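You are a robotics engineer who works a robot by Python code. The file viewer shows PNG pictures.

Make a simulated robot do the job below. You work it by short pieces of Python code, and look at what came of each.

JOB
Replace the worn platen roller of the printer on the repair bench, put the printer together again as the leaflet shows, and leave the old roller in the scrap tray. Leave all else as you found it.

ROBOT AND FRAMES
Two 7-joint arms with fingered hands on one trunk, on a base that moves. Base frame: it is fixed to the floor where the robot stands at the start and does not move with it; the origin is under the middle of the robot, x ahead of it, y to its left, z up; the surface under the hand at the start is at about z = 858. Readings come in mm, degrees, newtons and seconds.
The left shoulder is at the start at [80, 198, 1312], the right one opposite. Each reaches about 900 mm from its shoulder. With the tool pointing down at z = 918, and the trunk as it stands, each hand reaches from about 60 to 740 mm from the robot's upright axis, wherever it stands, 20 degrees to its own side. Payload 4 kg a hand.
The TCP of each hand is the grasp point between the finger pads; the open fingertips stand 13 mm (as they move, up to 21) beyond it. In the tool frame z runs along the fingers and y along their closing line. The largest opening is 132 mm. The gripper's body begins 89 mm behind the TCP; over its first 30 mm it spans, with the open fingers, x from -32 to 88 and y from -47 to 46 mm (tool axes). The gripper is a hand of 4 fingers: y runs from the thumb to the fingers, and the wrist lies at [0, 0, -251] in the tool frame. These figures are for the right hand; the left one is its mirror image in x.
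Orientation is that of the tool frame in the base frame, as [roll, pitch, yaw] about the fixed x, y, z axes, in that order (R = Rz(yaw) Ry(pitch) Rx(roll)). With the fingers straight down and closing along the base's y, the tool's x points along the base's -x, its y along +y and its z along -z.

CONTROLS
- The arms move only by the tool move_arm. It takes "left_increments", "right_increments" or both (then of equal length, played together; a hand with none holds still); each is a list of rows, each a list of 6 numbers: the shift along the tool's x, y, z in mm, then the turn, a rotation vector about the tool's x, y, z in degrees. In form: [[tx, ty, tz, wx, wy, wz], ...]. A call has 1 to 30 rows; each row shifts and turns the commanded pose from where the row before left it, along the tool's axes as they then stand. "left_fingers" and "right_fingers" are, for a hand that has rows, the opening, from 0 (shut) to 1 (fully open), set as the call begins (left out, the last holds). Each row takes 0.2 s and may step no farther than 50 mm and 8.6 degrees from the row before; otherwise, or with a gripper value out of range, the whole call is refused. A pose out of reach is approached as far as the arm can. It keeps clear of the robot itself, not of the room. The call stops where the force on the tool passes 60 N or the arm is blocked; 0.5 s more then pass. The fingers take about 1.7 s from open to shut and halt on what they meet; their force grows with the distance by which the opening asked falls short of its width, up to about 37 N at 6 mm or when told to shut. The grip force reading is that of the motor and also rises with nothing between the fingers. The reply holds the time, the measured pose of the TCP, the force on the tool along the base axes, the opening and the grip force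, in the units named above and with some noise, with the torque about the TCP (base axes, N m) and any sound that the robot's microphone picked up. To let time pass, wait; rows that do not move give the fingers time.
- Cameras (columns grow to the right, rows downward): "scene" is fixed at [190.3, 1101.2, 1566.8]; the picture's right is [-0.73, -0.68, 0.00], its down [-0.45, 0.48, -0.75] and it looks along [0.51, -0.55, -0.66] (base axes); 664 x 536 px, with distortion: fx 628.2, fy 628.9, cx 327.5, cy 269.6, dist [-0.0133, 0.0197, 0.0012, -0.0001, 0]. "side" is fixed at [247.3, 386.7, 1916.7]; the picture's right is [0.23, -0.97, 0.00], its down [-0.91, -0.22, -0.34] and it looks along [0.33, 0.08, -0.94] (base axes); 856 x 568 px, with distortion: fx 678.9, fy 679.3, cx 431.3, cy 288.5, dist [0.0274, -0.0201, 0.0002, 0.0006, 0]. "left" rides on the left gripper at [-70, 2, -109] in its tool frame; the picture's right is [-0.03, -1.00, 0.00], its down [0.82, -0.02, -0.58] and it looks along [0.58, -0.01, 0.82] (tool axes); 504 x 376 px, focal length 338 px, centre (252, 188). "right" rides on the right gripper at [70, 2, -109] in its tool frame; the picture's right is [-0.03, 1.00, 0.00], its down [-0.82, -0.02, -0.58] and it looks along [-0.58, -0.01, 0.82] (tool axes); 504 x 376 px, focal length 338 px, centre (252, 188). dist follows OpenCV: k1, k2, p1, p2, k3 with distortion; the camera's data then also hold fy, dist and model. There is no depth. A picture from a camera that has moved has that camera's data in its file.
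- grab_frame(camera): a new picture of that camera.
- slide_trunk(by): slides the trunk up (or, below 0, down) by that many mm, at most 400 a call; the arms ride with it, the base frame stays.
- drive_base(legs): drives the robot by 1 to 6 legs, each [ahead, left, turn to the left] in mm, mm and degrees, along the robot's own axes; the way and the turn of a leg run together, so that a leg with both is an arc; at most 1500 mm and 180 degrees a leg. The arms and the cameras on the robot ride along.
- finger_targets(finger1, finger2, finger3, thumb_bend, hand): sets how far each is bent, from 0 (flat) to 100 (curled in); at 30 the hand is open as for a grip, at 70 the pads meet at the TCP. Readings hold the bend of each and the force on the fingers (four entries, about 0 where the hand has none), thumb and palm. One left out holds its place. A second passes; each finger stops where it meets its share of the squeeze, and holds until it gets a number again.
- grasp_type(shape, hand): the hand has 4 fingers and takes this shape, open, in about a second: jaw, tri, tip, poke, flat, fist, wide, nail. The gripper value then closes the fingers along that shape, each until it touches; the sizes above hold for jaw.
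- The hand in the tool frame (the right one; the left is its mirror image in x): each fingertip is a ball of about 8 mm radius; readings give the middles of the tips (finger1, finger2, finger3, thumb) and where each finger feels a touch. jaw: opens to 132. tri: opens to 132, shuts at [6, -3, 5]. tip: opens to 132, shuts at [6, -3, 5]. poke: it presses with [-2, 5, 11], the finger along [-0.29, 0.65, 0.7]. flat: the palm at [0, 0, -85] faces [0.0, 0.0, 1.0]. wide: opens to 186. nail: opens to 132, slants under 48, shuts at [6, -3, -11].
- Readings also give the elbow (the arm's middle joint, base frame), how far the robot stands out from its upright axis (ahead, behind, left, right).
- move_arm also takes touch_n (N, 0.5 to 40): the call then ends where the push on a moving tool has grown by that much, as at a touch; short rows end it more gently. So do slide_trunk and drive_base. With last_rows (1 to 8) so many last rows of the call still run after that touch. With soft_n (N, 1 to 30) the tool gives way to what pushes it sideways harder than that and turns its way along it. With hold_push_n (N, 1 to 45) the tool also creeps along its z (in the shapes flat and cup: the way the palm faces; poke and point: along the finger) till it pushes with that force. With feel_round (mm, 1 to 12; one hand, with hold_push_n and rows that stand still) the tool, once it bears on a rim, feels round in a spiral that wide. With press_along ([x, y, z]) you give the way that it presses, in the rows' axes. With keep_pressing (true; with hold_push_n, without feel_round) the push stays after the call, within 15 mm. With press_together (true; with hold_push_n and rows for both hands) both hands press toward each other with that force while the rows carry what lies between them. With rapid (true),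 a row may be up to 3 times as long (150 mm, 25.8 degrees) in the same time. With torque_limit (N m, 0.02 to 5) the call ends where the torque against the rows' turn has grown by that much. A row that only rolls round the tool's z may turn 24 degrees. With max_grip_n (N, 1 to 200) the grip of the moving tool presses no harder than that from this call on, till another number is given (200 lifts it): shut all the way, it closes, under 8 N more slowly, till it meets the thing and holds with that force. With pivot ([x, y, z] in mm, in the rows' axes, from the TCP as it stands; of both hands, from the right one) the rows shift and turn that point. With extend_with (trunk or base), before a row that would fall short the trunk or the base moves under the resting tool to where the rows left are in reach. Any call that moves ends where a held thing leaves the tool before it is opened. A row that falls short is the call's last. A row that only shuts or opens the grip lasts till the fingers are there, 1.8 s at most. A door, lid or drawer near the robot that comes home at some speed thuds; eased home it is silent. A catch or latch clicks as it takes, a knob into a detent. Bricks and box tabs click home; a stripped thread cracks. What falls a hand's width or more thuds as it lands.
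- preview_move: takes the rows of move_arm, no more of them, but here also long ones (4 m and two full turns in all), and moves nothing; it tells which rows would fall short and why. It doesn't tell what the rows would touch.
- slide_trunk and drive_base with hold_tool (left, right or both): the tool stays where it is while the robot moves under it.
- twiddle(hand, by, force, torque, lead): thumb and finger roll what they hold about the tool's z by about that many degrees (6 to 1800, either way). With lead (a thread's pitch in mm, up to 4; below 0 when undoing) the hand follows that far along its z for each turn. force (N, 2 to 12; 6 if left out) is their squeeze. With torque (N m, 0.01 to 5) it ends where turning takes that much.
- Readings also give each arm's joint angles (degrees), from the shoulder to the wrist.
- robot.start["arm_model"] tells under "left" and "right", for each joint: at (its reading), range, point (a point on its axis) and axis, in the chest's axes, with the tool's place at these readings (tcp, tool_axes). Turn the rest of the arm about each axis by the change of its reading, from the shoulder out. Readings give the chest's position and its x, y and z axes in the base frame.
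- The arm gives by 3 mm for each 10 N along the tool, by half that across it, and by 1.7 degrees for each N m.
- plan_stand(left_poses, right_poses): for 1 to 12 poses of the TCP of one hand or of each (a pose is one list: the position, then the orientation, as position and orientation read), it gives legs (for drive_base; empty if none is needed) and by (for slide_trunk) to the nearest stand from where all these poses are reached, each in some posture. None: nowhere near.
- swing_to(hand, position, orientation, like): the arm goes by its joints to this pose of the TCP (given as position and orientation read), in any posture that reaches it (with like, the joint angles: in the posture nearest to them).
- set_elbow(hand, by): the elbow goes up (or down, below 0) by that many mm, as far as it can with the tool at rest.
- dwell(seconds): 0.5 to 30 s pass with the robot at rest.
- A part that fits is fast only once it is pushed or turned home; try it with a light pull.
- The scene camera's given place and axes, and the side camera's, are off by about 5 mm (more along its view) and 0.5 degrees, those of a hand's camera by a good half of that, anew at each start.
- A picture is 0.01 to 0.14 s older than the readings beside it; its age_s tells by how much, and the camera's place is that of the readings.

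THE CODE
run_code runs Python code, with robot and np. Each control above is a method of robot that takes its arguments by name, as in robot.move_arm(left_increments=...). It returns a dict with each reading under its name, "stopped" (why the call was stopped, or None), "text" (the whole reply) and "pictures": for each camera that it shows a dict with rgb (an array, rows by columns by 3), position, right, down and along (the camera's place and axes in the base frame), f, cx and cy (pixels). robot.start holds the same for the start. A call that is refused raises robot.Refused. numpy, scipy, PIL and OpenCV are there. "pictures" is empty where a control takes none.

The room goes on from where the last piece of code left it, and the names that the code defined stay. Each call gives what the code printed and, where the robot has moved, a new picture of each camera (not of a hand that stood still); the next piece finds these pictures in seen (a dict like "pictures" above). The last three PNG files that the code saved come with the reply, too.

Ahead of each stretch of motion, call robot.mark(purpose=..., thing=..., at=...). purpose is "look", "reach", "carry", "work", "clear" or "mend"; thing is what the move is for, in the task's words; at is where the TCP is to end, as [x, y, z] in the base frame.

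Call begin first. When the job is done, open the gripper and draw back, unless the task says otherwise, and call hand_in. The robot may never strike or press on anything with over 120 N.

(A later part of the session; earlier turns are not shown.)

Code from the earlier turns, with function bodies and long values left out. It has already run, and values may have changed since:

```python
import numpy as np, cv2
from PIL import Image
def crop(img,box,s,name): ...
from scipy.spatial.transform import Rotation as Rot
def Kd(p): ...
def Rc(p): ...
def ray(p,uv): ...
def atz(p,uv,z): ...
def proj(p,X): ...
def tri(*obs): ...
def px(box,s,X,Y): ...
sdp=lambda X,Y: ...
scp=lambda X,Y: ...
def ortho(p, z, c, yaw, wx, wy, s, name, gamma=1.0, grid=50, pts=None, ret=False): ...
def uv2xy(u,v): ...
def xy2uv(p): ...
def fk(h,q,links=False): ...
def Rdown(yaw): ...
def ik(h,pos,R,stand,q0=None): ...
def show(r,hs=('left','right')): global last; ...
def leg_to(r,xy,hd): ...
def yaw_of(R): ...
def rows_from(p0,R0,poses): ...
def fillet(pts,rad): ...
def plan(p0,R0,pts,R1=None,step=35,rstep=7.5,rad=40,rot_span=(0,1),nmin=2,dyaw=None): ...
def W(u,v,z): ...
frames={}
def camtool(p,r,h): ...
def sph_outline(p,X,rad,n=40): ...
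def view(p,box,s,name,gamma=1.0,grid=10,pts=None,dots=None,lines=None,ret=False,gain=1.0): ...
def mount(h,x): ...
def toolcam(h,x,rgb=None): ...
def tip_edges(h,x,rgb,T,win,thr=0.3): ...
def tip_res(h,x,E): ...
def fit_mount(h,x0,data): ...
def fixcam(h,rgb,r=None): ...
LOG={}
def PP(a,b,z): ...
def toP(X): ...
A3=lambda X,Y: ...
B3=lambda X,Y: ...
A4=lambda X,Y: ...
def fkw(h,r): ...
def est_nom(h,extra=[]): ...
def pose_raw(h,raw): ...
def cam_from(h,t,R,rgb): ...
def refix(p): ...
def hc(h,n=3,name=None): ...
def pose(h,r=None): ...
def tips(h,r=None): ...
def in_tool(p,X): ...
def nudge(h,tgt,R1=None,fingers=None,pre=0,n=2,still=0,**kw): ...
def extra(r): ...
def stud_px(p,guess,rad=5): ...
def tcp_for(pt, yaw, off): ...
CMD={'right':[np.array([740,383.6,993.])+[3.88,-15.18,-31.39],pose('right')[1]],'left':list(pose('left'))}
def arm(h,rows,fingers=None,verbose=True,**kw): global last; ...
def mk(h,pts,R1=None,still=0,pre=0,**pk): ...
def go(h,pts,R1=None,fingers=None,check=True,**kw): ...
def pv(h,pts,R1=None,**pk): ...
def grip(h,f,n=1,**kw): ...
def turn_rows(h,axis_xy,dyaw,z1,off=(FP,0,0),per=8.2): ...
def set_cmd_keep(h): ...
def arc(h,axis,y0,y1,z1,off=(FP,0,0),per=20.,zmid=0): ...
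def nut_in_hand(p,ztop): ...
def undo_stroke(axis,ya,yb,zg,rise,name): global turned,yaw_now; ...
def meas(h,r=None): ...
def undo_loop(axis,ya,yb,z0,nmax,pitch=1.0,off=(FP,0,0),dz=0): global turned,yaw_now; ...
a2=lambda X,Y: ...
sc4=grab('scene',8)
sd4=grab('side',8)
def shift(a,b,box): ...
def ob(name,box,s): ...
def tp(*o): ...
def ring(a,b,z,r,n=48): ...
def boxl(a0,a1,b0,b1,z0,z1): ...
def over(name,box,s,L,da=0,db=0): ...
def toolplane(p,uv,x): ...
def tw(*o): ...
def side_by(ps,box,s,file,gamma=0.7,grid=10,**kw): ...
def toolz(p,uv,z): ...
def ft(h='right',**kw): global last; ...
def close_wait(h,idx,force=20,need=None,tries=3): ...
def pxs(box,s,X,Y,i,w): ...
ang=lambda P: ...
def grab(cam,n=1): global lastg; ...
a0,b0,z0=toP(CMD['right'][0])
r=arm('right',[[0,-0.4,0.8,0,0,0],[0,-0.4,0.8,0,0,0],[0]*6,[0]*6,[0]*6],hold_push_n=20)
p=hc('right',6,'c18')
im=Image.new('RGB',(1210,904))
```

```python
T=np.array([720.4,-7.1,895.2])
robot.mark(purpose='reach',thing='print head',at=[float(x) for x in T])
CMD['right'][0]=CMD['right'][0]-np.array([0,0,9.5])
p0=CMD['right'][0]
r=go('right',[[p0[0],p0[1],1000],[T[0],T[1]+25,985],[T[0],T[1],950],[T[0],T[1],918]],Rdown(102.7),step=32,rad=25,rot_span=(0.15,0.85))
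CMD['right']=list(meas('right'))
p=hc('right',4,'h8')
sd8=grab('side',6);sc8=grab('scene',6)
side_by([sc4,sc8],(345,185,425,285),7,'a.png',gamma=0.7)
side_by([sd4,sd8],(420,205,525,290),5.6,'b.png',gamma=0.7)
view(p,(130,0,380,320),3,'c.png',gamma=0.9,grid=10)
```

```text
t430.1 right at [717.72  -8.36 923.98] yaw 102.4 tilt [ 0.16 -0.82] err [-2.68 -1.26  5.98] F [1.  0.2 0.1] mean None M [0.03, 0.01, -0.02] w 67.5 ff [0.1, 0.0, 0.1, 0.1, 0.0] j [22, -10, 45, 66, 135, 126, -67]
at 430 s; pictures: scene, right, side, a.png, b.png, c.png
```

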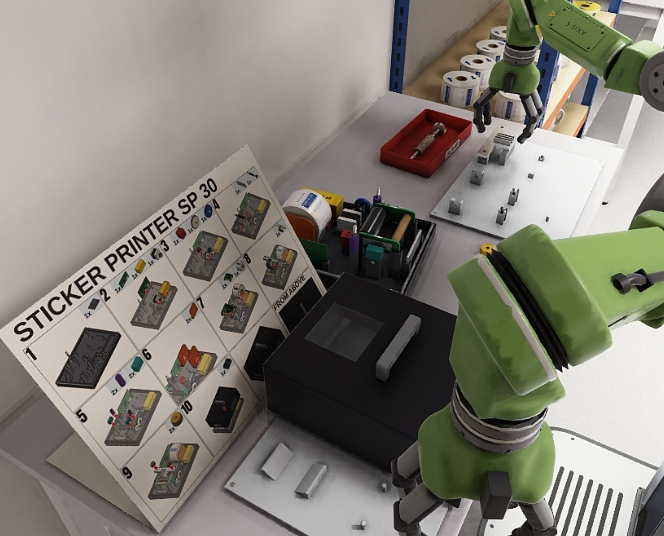

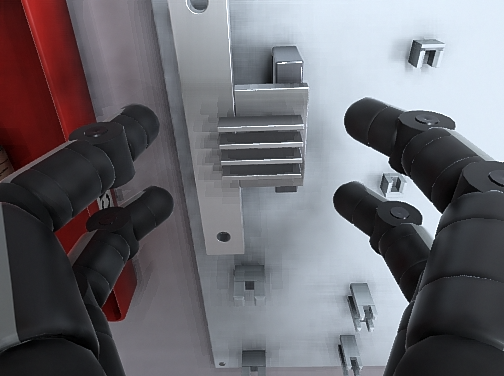

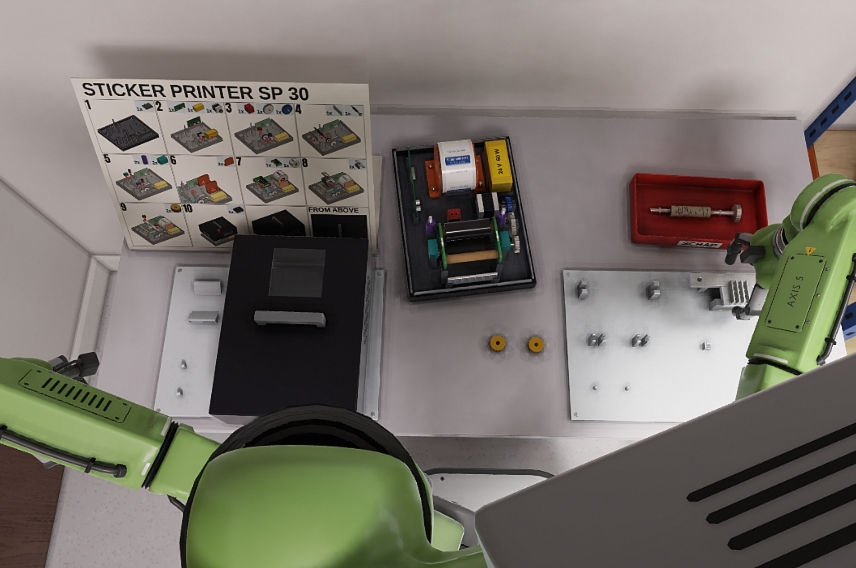

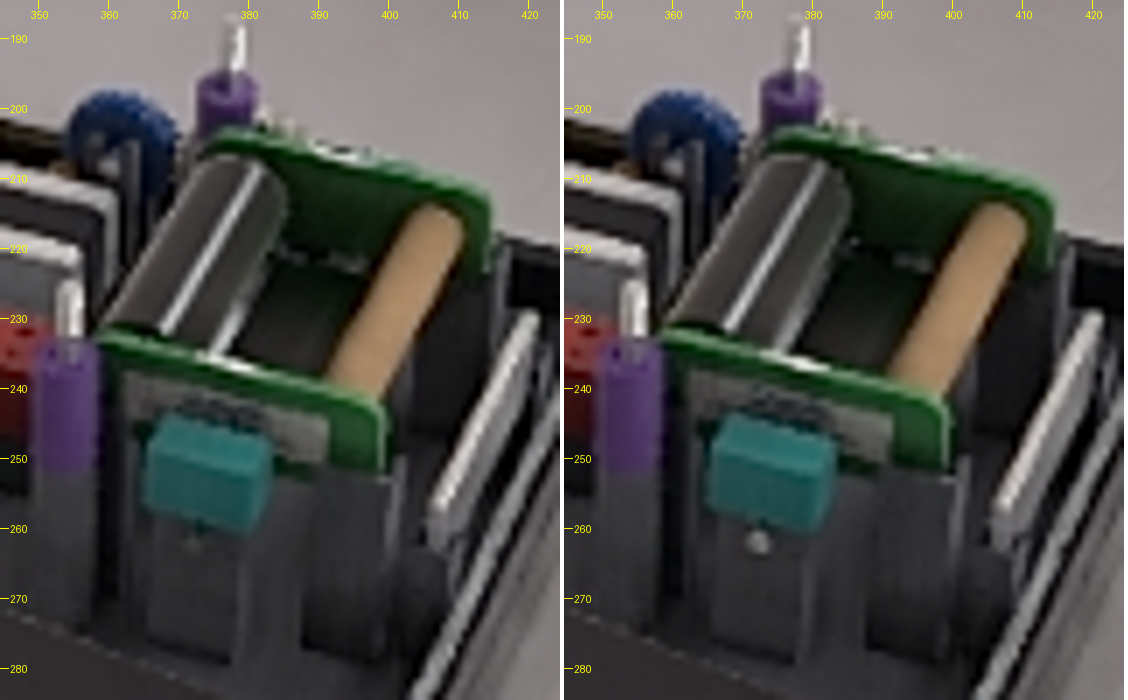

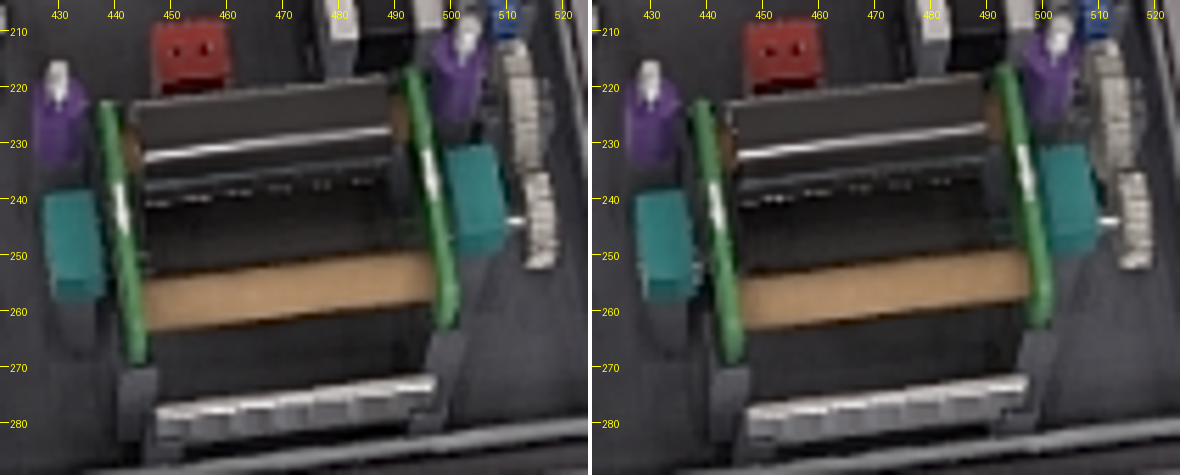

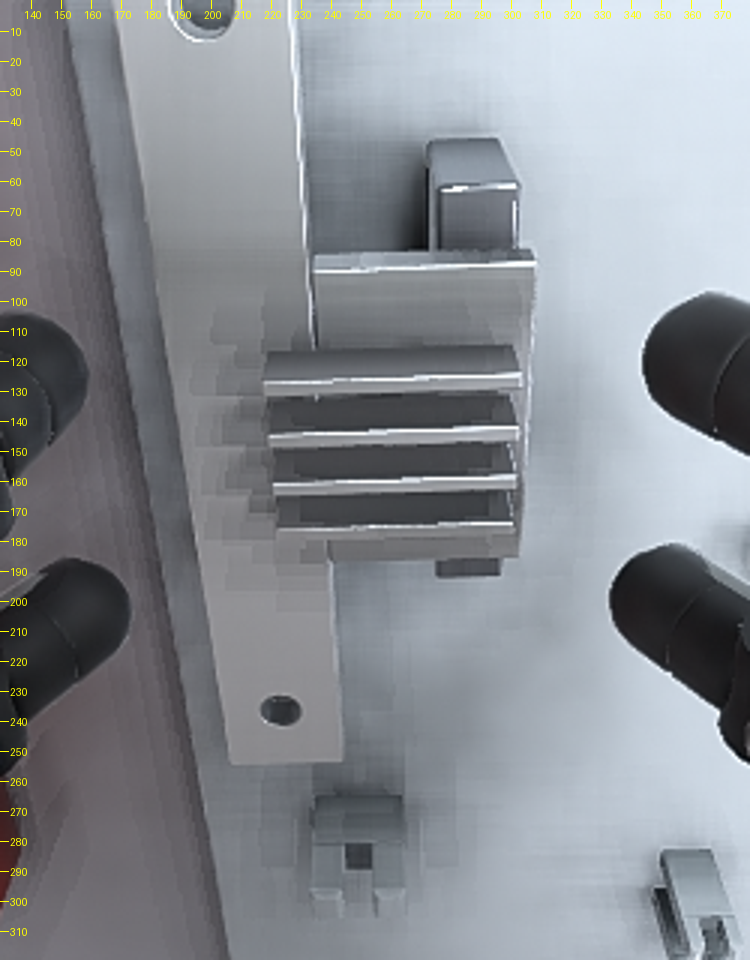

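```python
h8,h3,h7=frames['h8'],frames['h3'],frames['h7']
zt=h8['t'][2]-894.4
L8=toolz(h8,(222.8,236.5),zt);L3=toolz(h3,(224.7,274.3),0.9)
E8=[toolz(h8,q,zt) for q in [(228,20),(243.5,253.3),(206,254.3),(170,20)]]
E3=[toolz(h3,q,0.9) for q in [(234,20),(247.6,291),(205,292.3),(158,20)]]
print(L8,L3);print(np.round(E8,1),np.round(E3,1))
Lw=h8['t']+h8['R']@L8; print(Lw, h7['t']+h7['R']@toolz(h7,(224.3,270.5),2.3))
d8=(E8[0]+E8[3])/2-(E8[1]+E8[2])/2; yaw_head=np.degrees(np.arctan2(*(-(h8['R']@d8))[[1,0]]));print(yaw_head)
d3=(E3[0]+E3[3])/2-(E3[1]+E3[2])/2; print(np.degrees(np.arctan2(d3[1],d3[0])))
```

```text
[-60.9  -18.34  29.5 ] [-58.97 -15.22   0.9 ]
[[ 48.7  -7.4  29.5]
 [-74.6  -7.4  29.5]
 [-74.8 -29.3  29.5]
 [ 49.5 -29.   29.5]] [[ 53.1  -3.6   0.9]
 [-72.   -4.6   0.9]
 [-72.4 -26.4   0.9]
 [ 53.9 -26.1   0.9]]
[723.11  54.82 893.58] [722.47  52.59 894.32]
102.30912703051092
0.28829646124587527
at 430 s; pictures: none, as the robot has not moved
```

```python
yaw=102.2
T=Lw-Rdown(yaw)@np.array([-58.97,-15.3,0]); T=T+0.5*(CMD['right'][0]-h8['t']); T[2]=894.5;print(T)
r=go('right',[[T[0],T[1],912],T],Rdown(yaw),step=9,rad=5)
p=hc('right',4,'h9')
side_by([frames['h1'],p],(140,0,360,310),2.7,'a.png',gamma=0.9,grid=20)
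```

```text
[720.38  -6.13 894.5 ]
t431.5 right at [721.22  -7.48 894.54] yaw 102.2 tilt [ 0.11 -0.05] err [ 0.84 -1.35  0.04] F [-0.5  0.9  0. ] mean None M [-0.01, 0.01, 0.02] w 67.5 ff [0.1, 0.0, 0.0, 0.0, 0.1] j [22, -7, 40, 65, 139, 120, -63]
at 432 s; pictures: scene, right, side, a.png
```

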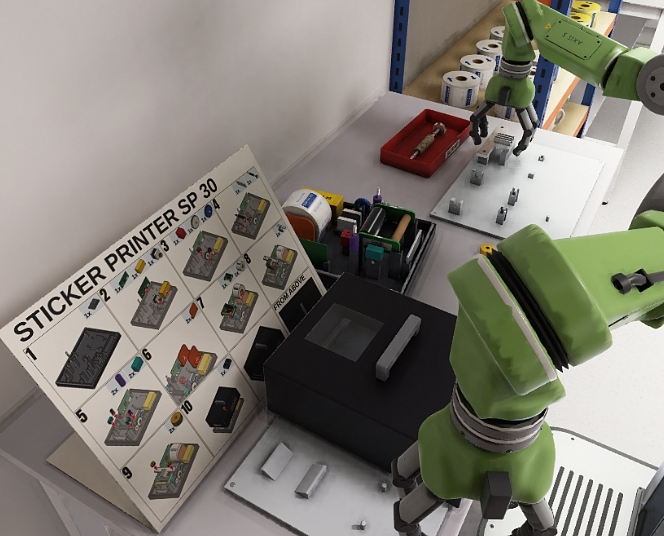

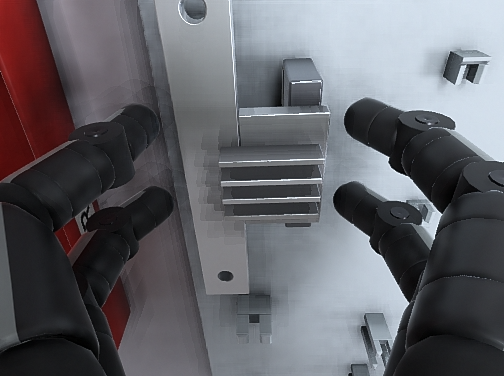

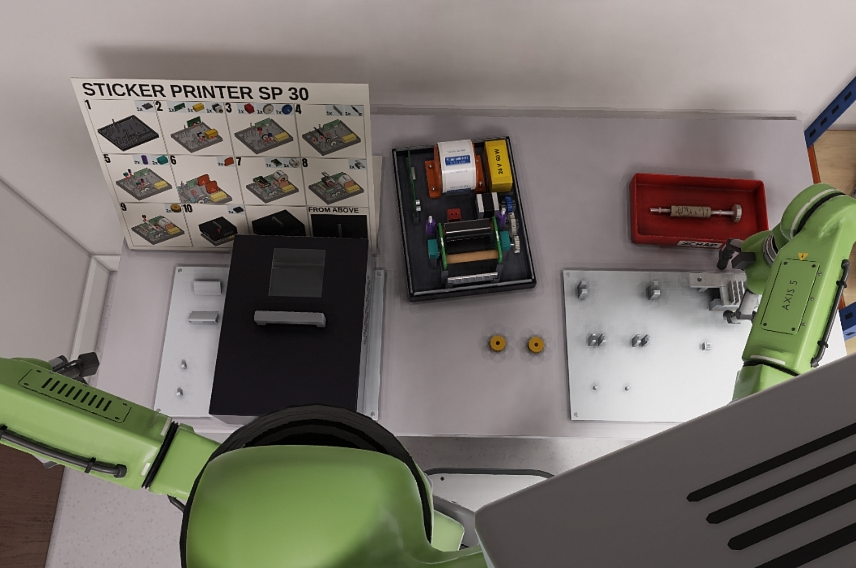

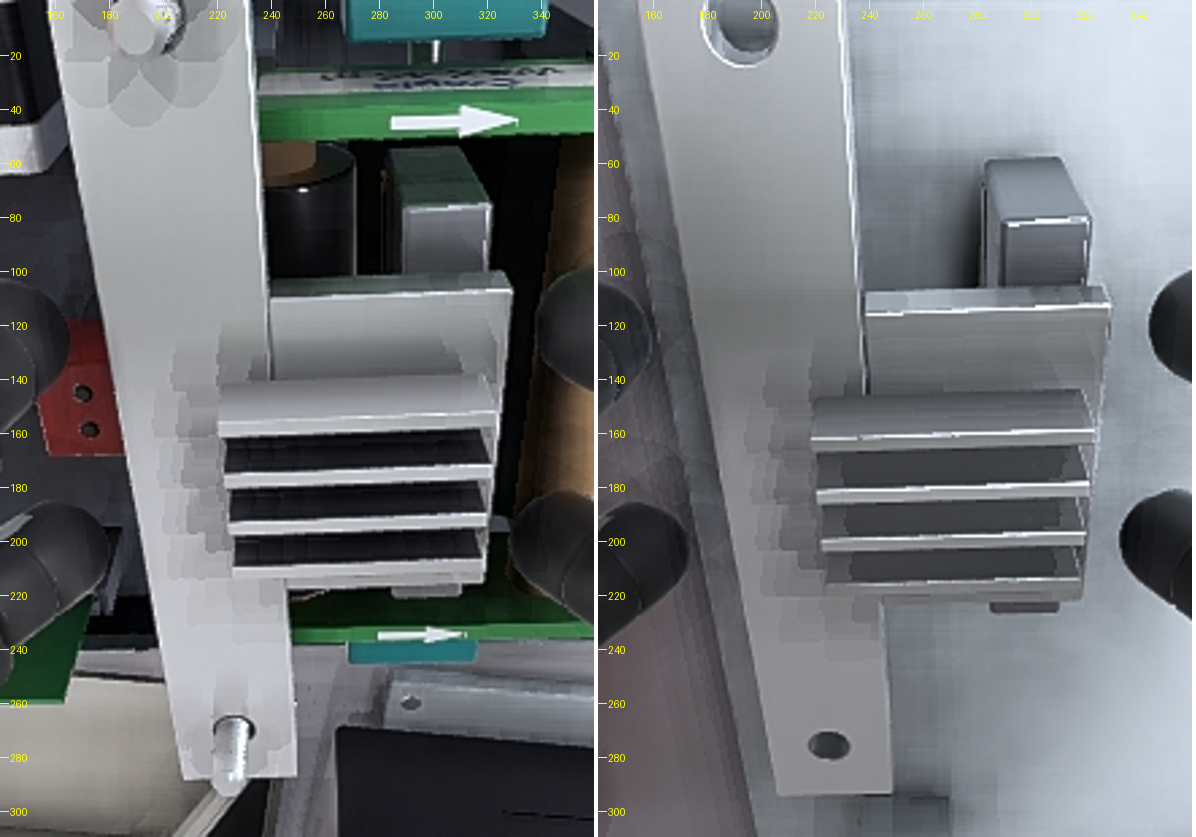

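```python
r=close_wait('right',(0,1,2,4),force=200,need=20)
print(r['right_finger forces'],r['right_width'],r['right_touch'],r['right_wrist_force'],meas('right')[0])
p=hc('right',3,'h10')
if min(r['right_finger forces'][k] for k in (0,1,2,4))>15:
    robot.mark(purpose='carry',thing='print head',at=[float(x) for x in PP(-15.8,-0.3,946.5)])
    p0=CMD['right'][0]
    r=go('right',[[p0[0],p0[1],975],PP(-60,-250,1012),PP(-16,-0.3,1012),PP(-16,-0.3,973)],Rdown(110.3),step=28,rad=24,rot_span=(0.2,0.8))
    p=hc('right',6,'h11');print(toP(meas('right')[0]),toP(p['t']))
    view(p,(0,0,504,376),2.4,'a.png',gamma=0.8,grid=20)
    side_by([frames['h3'],p],(170,0,230,40),10,'b.png',gamma=0.9)
    side_by([frames['h3'],p],(195,240,255,300),10,'c.png',gamma=0.9)
```

```text
[24.5, 24.4, 23.5, 0.1, 25.5, 0.1] 47.7 [[17.9, 27.6, 4.8], [-17.8, 27.2, 4.9], [-17.8, -27.4, 4.7], [18.9, -27.0, 4.7]] [0.7, 0.4, 0.2] [721.    -7.65 894.06]
t439.3 right at [705.1  433.21 973.82] yaw 109.9 tilt [-0.34  0.13] err [0.37 0.26 0.82] F [ 0.   0.1 -0.9] mean None M [-0.03, 0.03, 0.03] w 47.7 ff [34.4, 33.5, 32.2, 0.0, 35.6] j [-31, 26, 24, 50, 136, 126, -21]
   tips [[17.9, 31.5, 4.7], [-17.9, 31.7, 4.8], [-18.5, -31.0, 3.3], [17.7, -31.2, 3.9]] touch [[17.9, 27.9, 5.3], [-18.0, 28.2, 5.1], [-18.3, -25.8, 4.1], [18.5, -25.4, 3.9]]
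[-15.6  -0.2 973.8] [-15.9   0.  974.2]
at 439 s; pictures: scene, right, side, a.png, b.png, c.png
```

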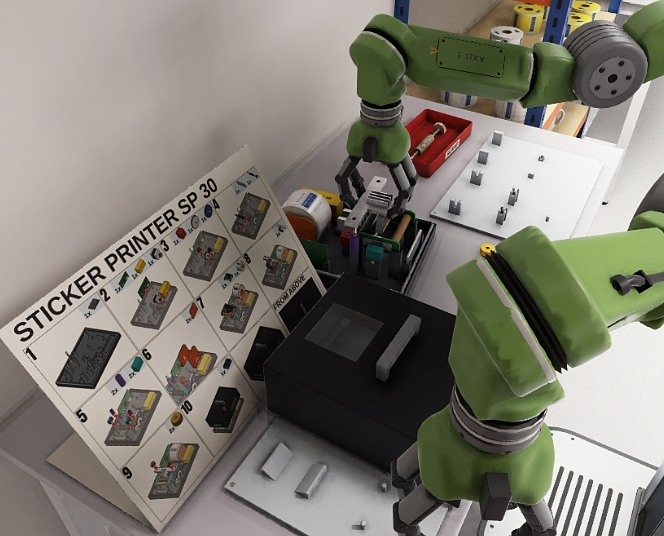

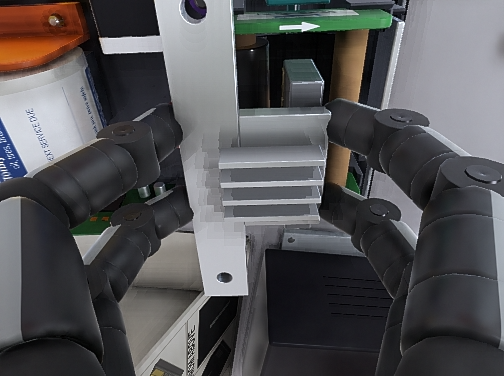

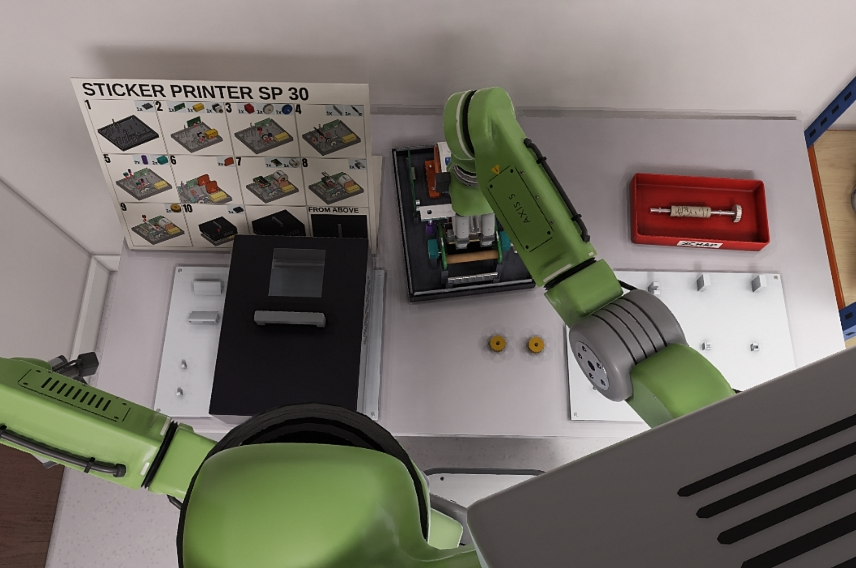

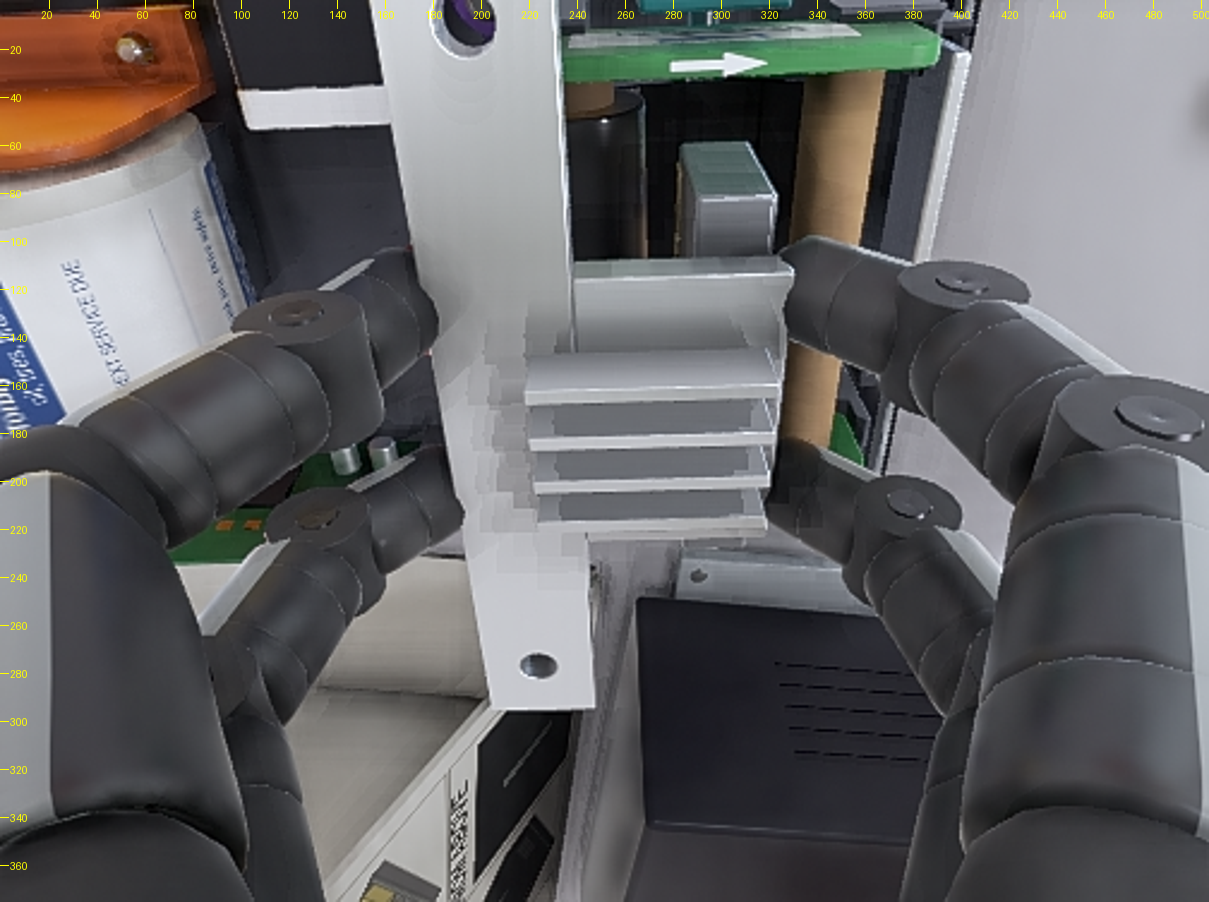

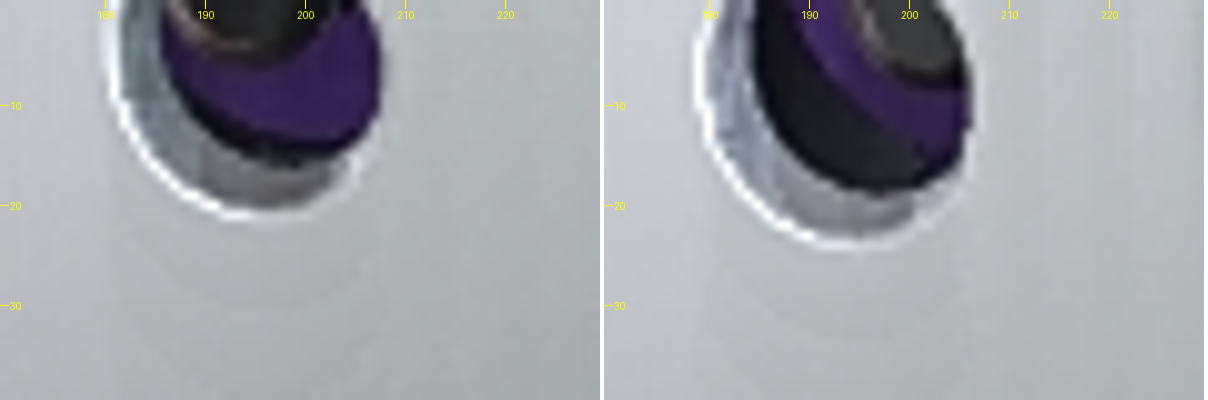

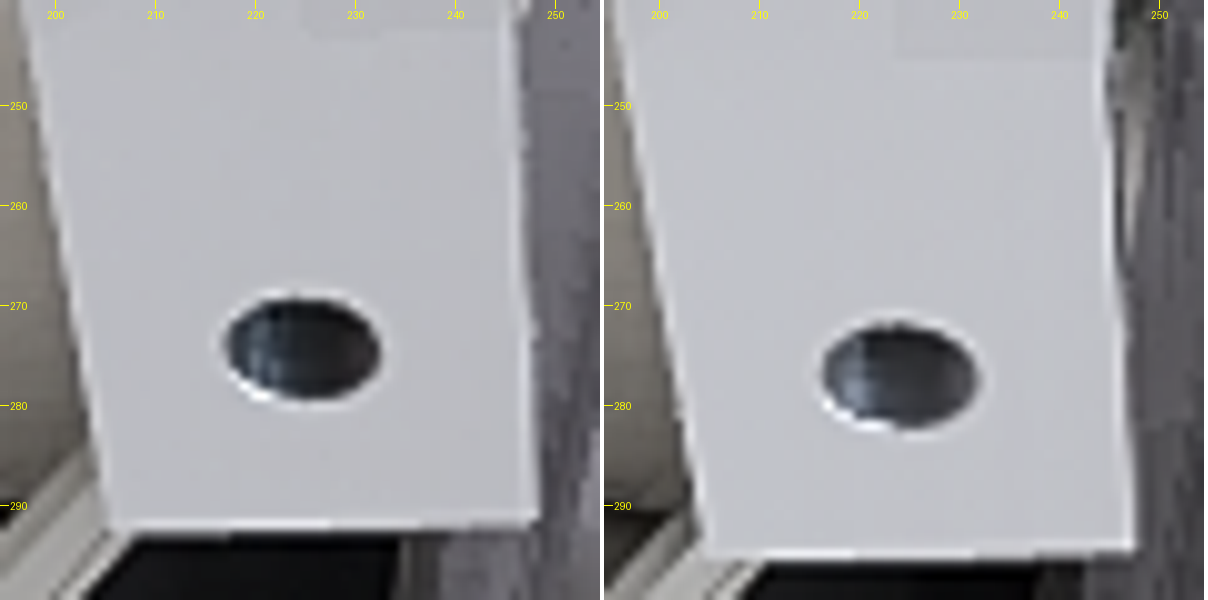

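```python
h2,h3,h11=frames['h2'],frames['h3'],frames['h11']
side_by([h2,h3,h11],(170,0,215,35),9,'a.png',gamma=1.0)
side_by([frames['h1'],h2],(205,255,245,305),12,'b.png',gamma=1.0)
for nm,box in [('screw',(35,5,70,35)),('motor',(85,25,160,60)),('caps',(130,175,170,200)),('plate screw',(275,225,305,246)),('cover',(255,240,290,262)),('vent',(310,268,380,322)),('arrow',(268,18,325,36))]:
    print(nm,shift(h3,h11,box))
```

```text
screw [5.32 3.  ]
motor [5.54 2.19]
caps [ 3.92 -1.24]
plate screw [ 3.65 -0.17]
cover [ 3.81 -0.25]
vent [8.23 1.34]
arrow [ 4.62 -1.63]
at 439 s; pictures: a.png, b.png
```

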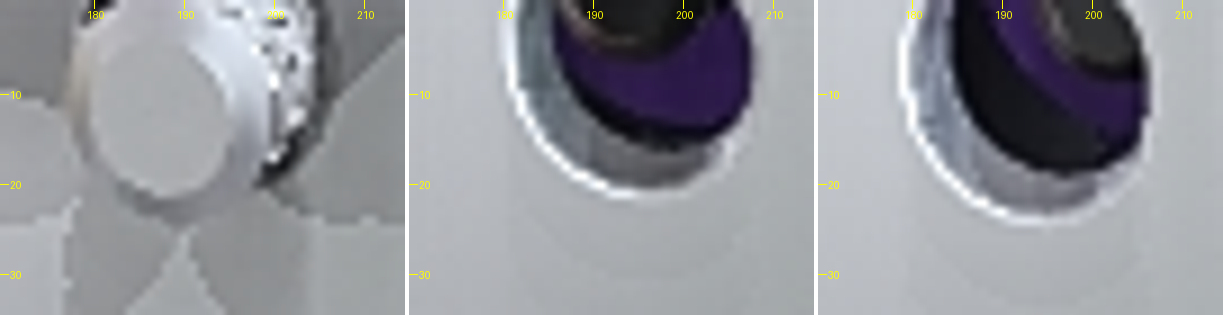

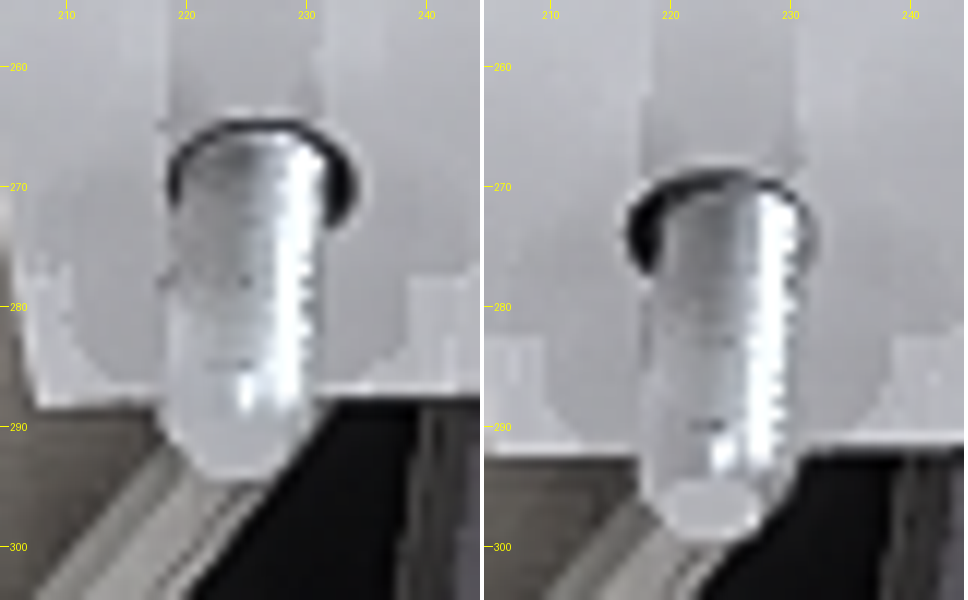

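```python
sR2=toolz(h2,(187.3,12.0),946.7-959.5);sL2=toolz(h2,(223.4,297.0),946.7-959.5)
sR3=toolz(h3,(194.3,-2.7),973.6-959.5);sR11=toolz(h11,(200.7,0),974-959.5)
hR3=toolz(h3,(194.3,5.3),0.9);hL3=toolz(h3,(224.7,274.3),0.9)
hR11=toolz(h11,(192.6,8.3),0.7);hL11=toolz(h11,(224.0,277.0),0.7)
for n in 'sR2 sL2 sR3 sR11 hR3 hL3 hR11 hL11'.split(): print(n,eval(n).round(2))
# motion h3->h11 from background features
from scipy.optimize import least_squares
F=[((51,18),(5.32,3.0),866),((125,42),(5.54,2.19),905),((148,188),(3.92,-1.24),905),((287,240),(3.65,-0.17),861),((262,250),(3.81,-0.25),950)]
X=np.array([toolz(h3,q,973.6-z) for q,_,z in F]+[sR3]);U=np.array([np.add(q,d) for q,d,_ in F]+[(200.7,0)])
def mv(x,X): return Rot.from_rotvec(np.radians(x[3:])).apply(X)+x[:3]
def res(x):
    Y=mv(x,X);return np.r_[(proj(h11,h11['t']+Y@h11['R'].T)-U).ravel(),x[3:5]/0.4*0.3]
s=least_squares(res,np.zeros(6));print(s.x.round(2),s.fun.round(2))
sL3=sR3+(sL2-sR2); S=mv(s.x,np.array([sR3,sL3]));print(S.round(2))
print('stud minus hole R',(S[0]-hR11).round(2),'L',(S[1]-hL11).round(2))
print(np.degrees(h11['R'][:2,2]),np.degrees(h3['R'][:2,2]),np.degrees(h2['R'][:2,2]),np.degrees(CMD['right'][1][:2,2]),yaw_of(CMD['right'][1]))
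```

```text
sR2 [ 57.5  -14.69 -12.8 ]
sL2 [-58.22 -14.85 -12.8 ]
sR3 [ 58.06 -16.59  14.1 ]
sR11 [ 57.19 -14.7   14.5 ]
hR3 [ 57.35 -14.84   0.9 ]
hL3 [-58.97 -15.22   0.9 ]
hR11 [ 56.62 -15.4    0.7 ]
hL11 [-60.7  -15.69   0.7 ]
[-0.91  1.9   1.47 -0.11 -0.08 -0.28] [ 0.38 -0.57 -0.18 -0.29  0.6   1.47 -0.68 -0.09  0.21 -0.45 -0.27  0.07 -0.08 -0.06]
[[ 57.05 -14.95  15.69]
 [-58.67 -14.55  15.52]]
stud minus hole R [ 0.43  0.45 14.99] L [ 2.02  1.14 14.82]
[-0.29  0.09] [-0.02  0.26] [-0.02  0.24] [-0.08  0.03] 110.19623514159888
at 439 s; pictures: none, as the robot has not moved
```

```python
c0,R0=CMD['right']; T=c0+R0@np.array([0.6,0.6,0])
robot.mark(purpose='work',thing='print head',at=[float(T[0]),float(T[1]),946.])
r=go('right',[[T[0],T[1],970],[T[0],T[1],942.5]],Rdown(yaw_of(R0)+0.3),step=2.4,rad=0.5,rot_span=(0,0.15),touch_n=4)
p=hc('right',5,'h12');print(toP(meas('right')[0]),toP(p['t']),r.get('heard'))
side_by([h2,p],(150,0,400,310),2.4,'a.png',gamma=0.9,grid=20)
```

```text
t441.4 right at [705.26 431.66 965.76] yaw 110.4 tilt [-0.35  0.04] err [ 0.8  -0.59 23.26] F [-0.3 -0.3 -1.6] mean None M [0.04, 0.01, -0.02] w 47.6 ff [34.5, 33.6, 32.4, 0.0, 35.6] j [-31, 26, 23, 50, 137, 124, -20]
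   STOP stopped in row 8 (right hand): the force on the tool changed by as much as was asked; the commanded pose now lies on the row's line, as far along as the tool got
   tips [[17.9, 31.5, 4.7], [-17.9, 31.7, 4.8], [-18.5, -31.0, 3.3], [17.7, -31.2, 3.9]] touch [[18.1, 28.1, 5.0], [-18.0, 28.0, 5.9], [-17.9, -26.3, 3.7], [17.7, -26.5, 4.1]]
[-16.   -1.7 965.8] [-16.   -1.8 965.7] None
at 441 s; pictures: scene, right, side, a.png
```

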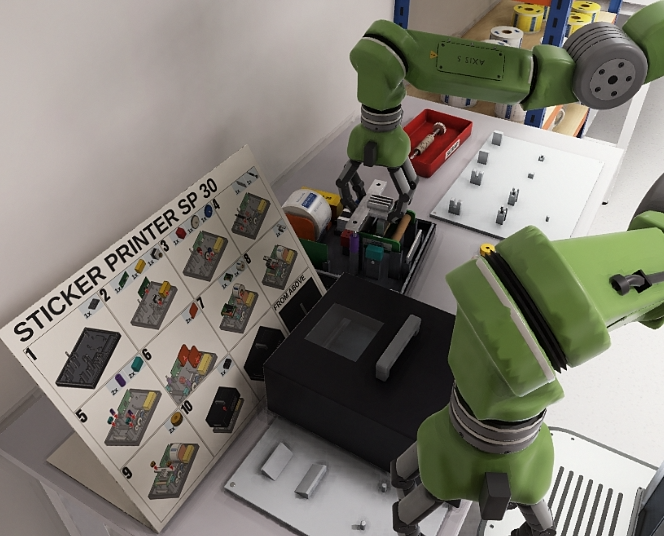

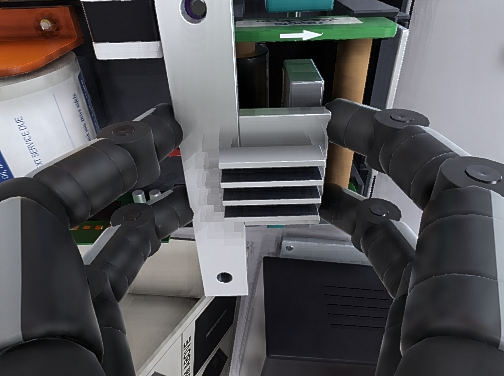

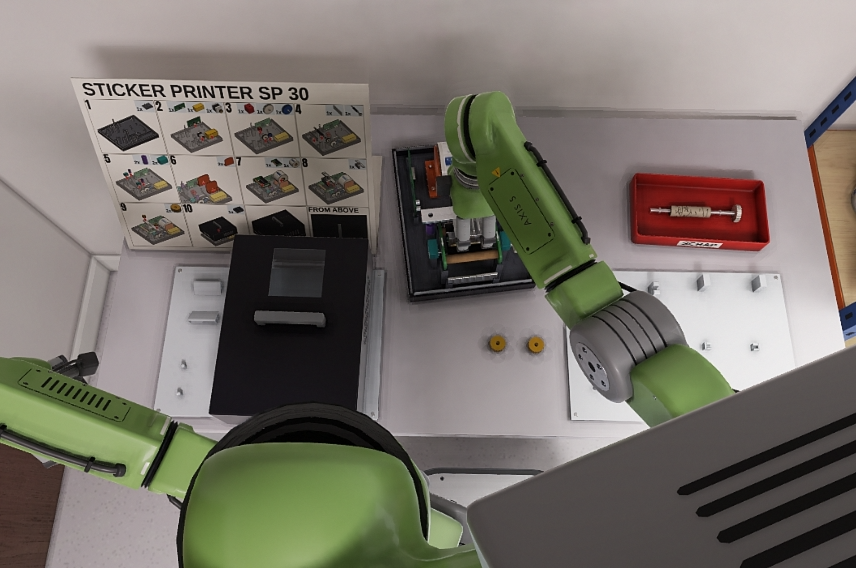

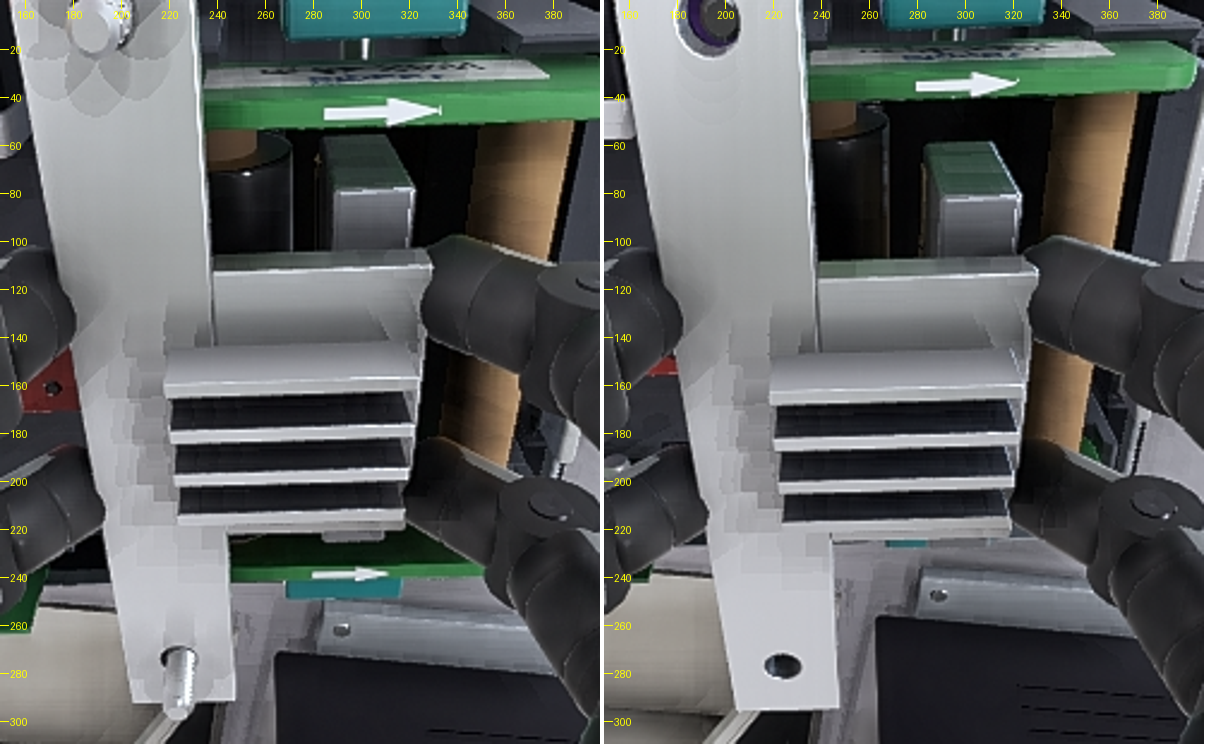

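```python
h12=hc('right',8,'h12')
side_by([h11,h12],(170,0,215,35),12,'a.png',gamma=0.7)
side_by([h11,h12],(205,260,245,295),12,'b.png',gamma=0.6)
scx=grab('scene',8);sdx=grab('side',8)
view(scx,(335,200,375,250),16,'c.png',gamma=0.9)
```

```text
at 441 s; pictures: a.png, b.png, c.png
```

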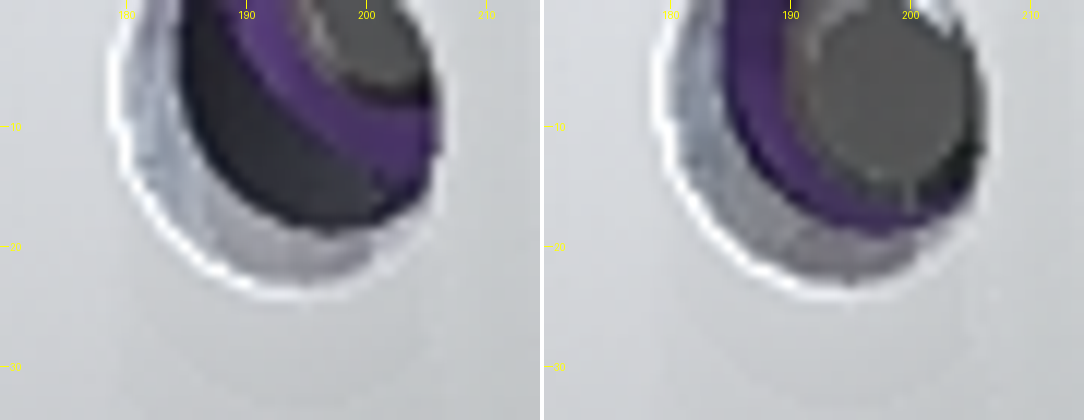

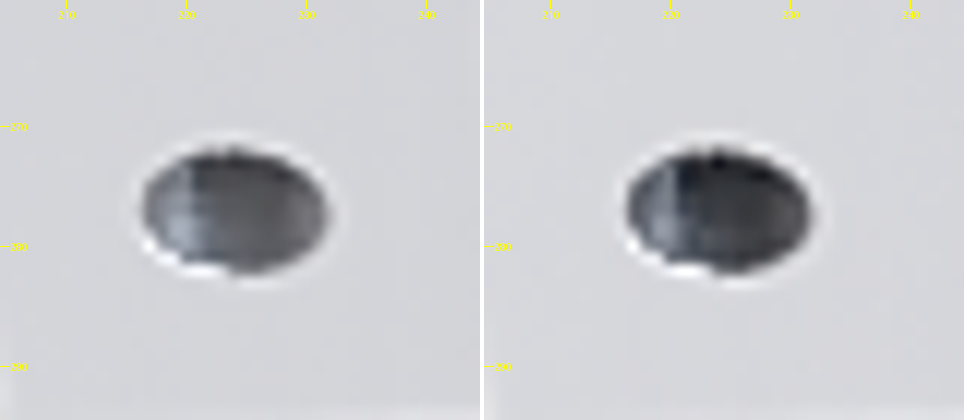

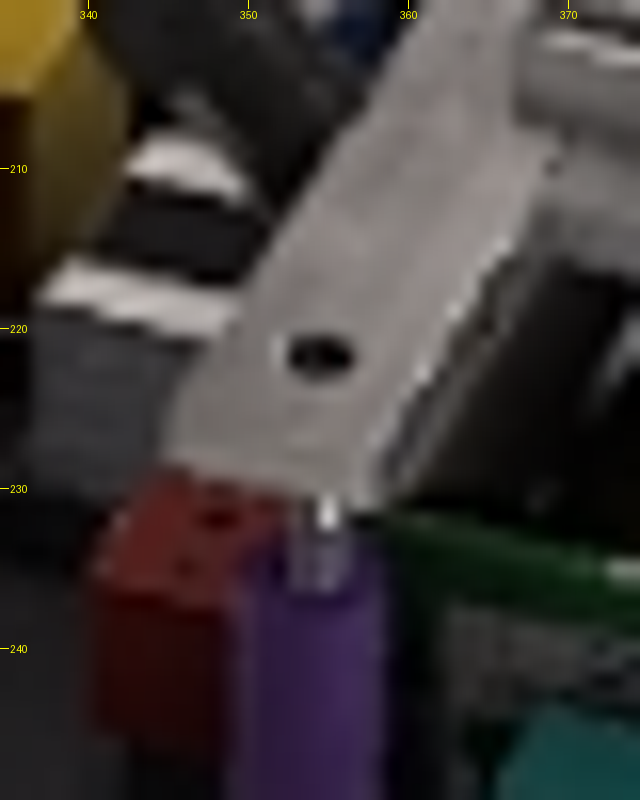

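```python
side_by([h2,h12],(255,225,315,285),10,'a.png',gamma=0.7)
```

```text
at 441 s; pictures: a.png
```

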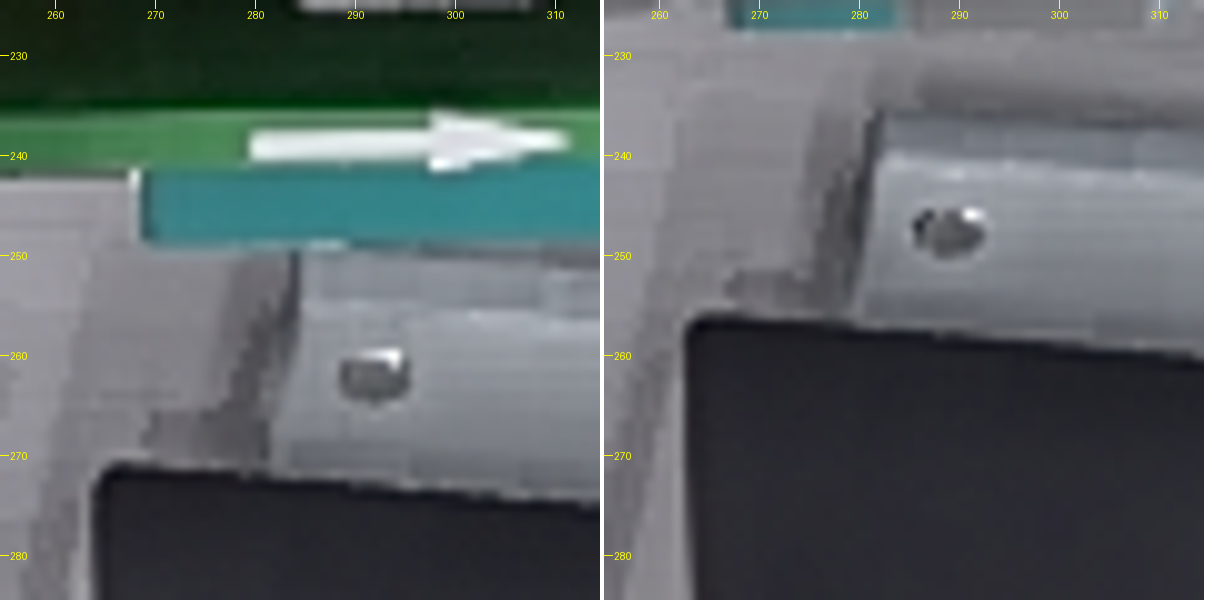

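```python
z2,z12=946.7,965.8
for nm,q2,q12,z in [('screw',(292,262),(289,247.8),861),('cover bottom corner',(263.7,271),(262.5,256),863),('cap back corner',(268.6,249),(266.6,227.4),923.7),('studR',(187.3,12.0),(198.0,6.8),959.5)]:
    a=toolz(h2,q2,z2-z);b=toolz(h12,q12,z12-z);print(nm,a.round(2),b.round(2),(b-a).round(2))
hR12=toolz(h12,(197,5.5),6.5);print('hole bottom R',hR12.round(2),'top',toolz(h12,(192.6,8.6),0.5).round(2))
for z in (0.5,-0.3): print('hole L',toolz(h12,(224.0,277.0),z).round(2))
print(np.degrees(h12['R'][:2,2]),yaw_of(h12['R']),yaw_of(h2['R']))
```

```text
screw [-144.96   28.76   85.7 ] [-147.66   28.04  104.8 ] [-2.7  -0.72 19.1 ]
cover bottom corner [-153.08    4.95   83.7 ] [-155.21    4.38  102.8 ] [-2.12 -0.57 19.1 ]
cap back corner [-64.9    7.01  23.  ] [-66.24   6.57  42.1 ] [-1.33 -0.44 19.1 ]
studR [ 57.5  -14.69 -12.8 ] [ 56.27 -14.61   6.3 ] [-1.23  0.08 19.1 ]
hole bottom R [ 56.61 -14.9    6.5 ] top [ 56.57 -15.38   0.5 ]
hole L [-60.46 -15.66   0.5 ]
hole L [-59.5  -15.53  -0.3 ]
[-0.35  0.  ] 110.36633334368965 110.36260193789941
at 441 s; pictures: none, as the robot has not moved
```

```python
c0,R0=CMD['right']; T=c0+R0@np.array([-0.2,0.7,0])
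r=go('right',[[T[0],T[1],c0[2]],[T[0],T[1],943]],Rdown(110.4),step=2.0,rad=0.2,rot_span=(0,0.1),touch_n=6)
p=hc('right',5,'h13');print(toP(meas('right')[0]),toP(p['t']),r.get('heard'))
side_by([h2,p],(150,0,400,310),2.4,'a.png',gamma=0.9,grid=20)
```

```text
t444.8 right at [705.49 431.31 945.7 ] yaw 110.5 tilt [ 0.49 -0.07] err [ 0.95 -0.3   2.7 ] F [0.7 0.  0.6] mean None M [-0.02, -0.04, 0.01] w 47.7 ff [34.2, 34.7, 32.9, 0.0, 35.7] j [-31, 27, 20, 50, 139, 119, -17]
   tips [[17.9, 31.5, 4.7], [-17.9, 31.7, 4.8], [-18.5, -31.0, 3.3], [17.7, -31.2, 3.9]] touch [[18.1, 27.6, 5.2], [-17.7, 27.6, 5.3], [-18.1, -26.5, 3.7], [17.9, -25.3, 3.4]]
[-15.9  -2.1 945.7] [-15.9  -2.  946.1] None
at 445 s; pictures: scene, right, side, a.png
```

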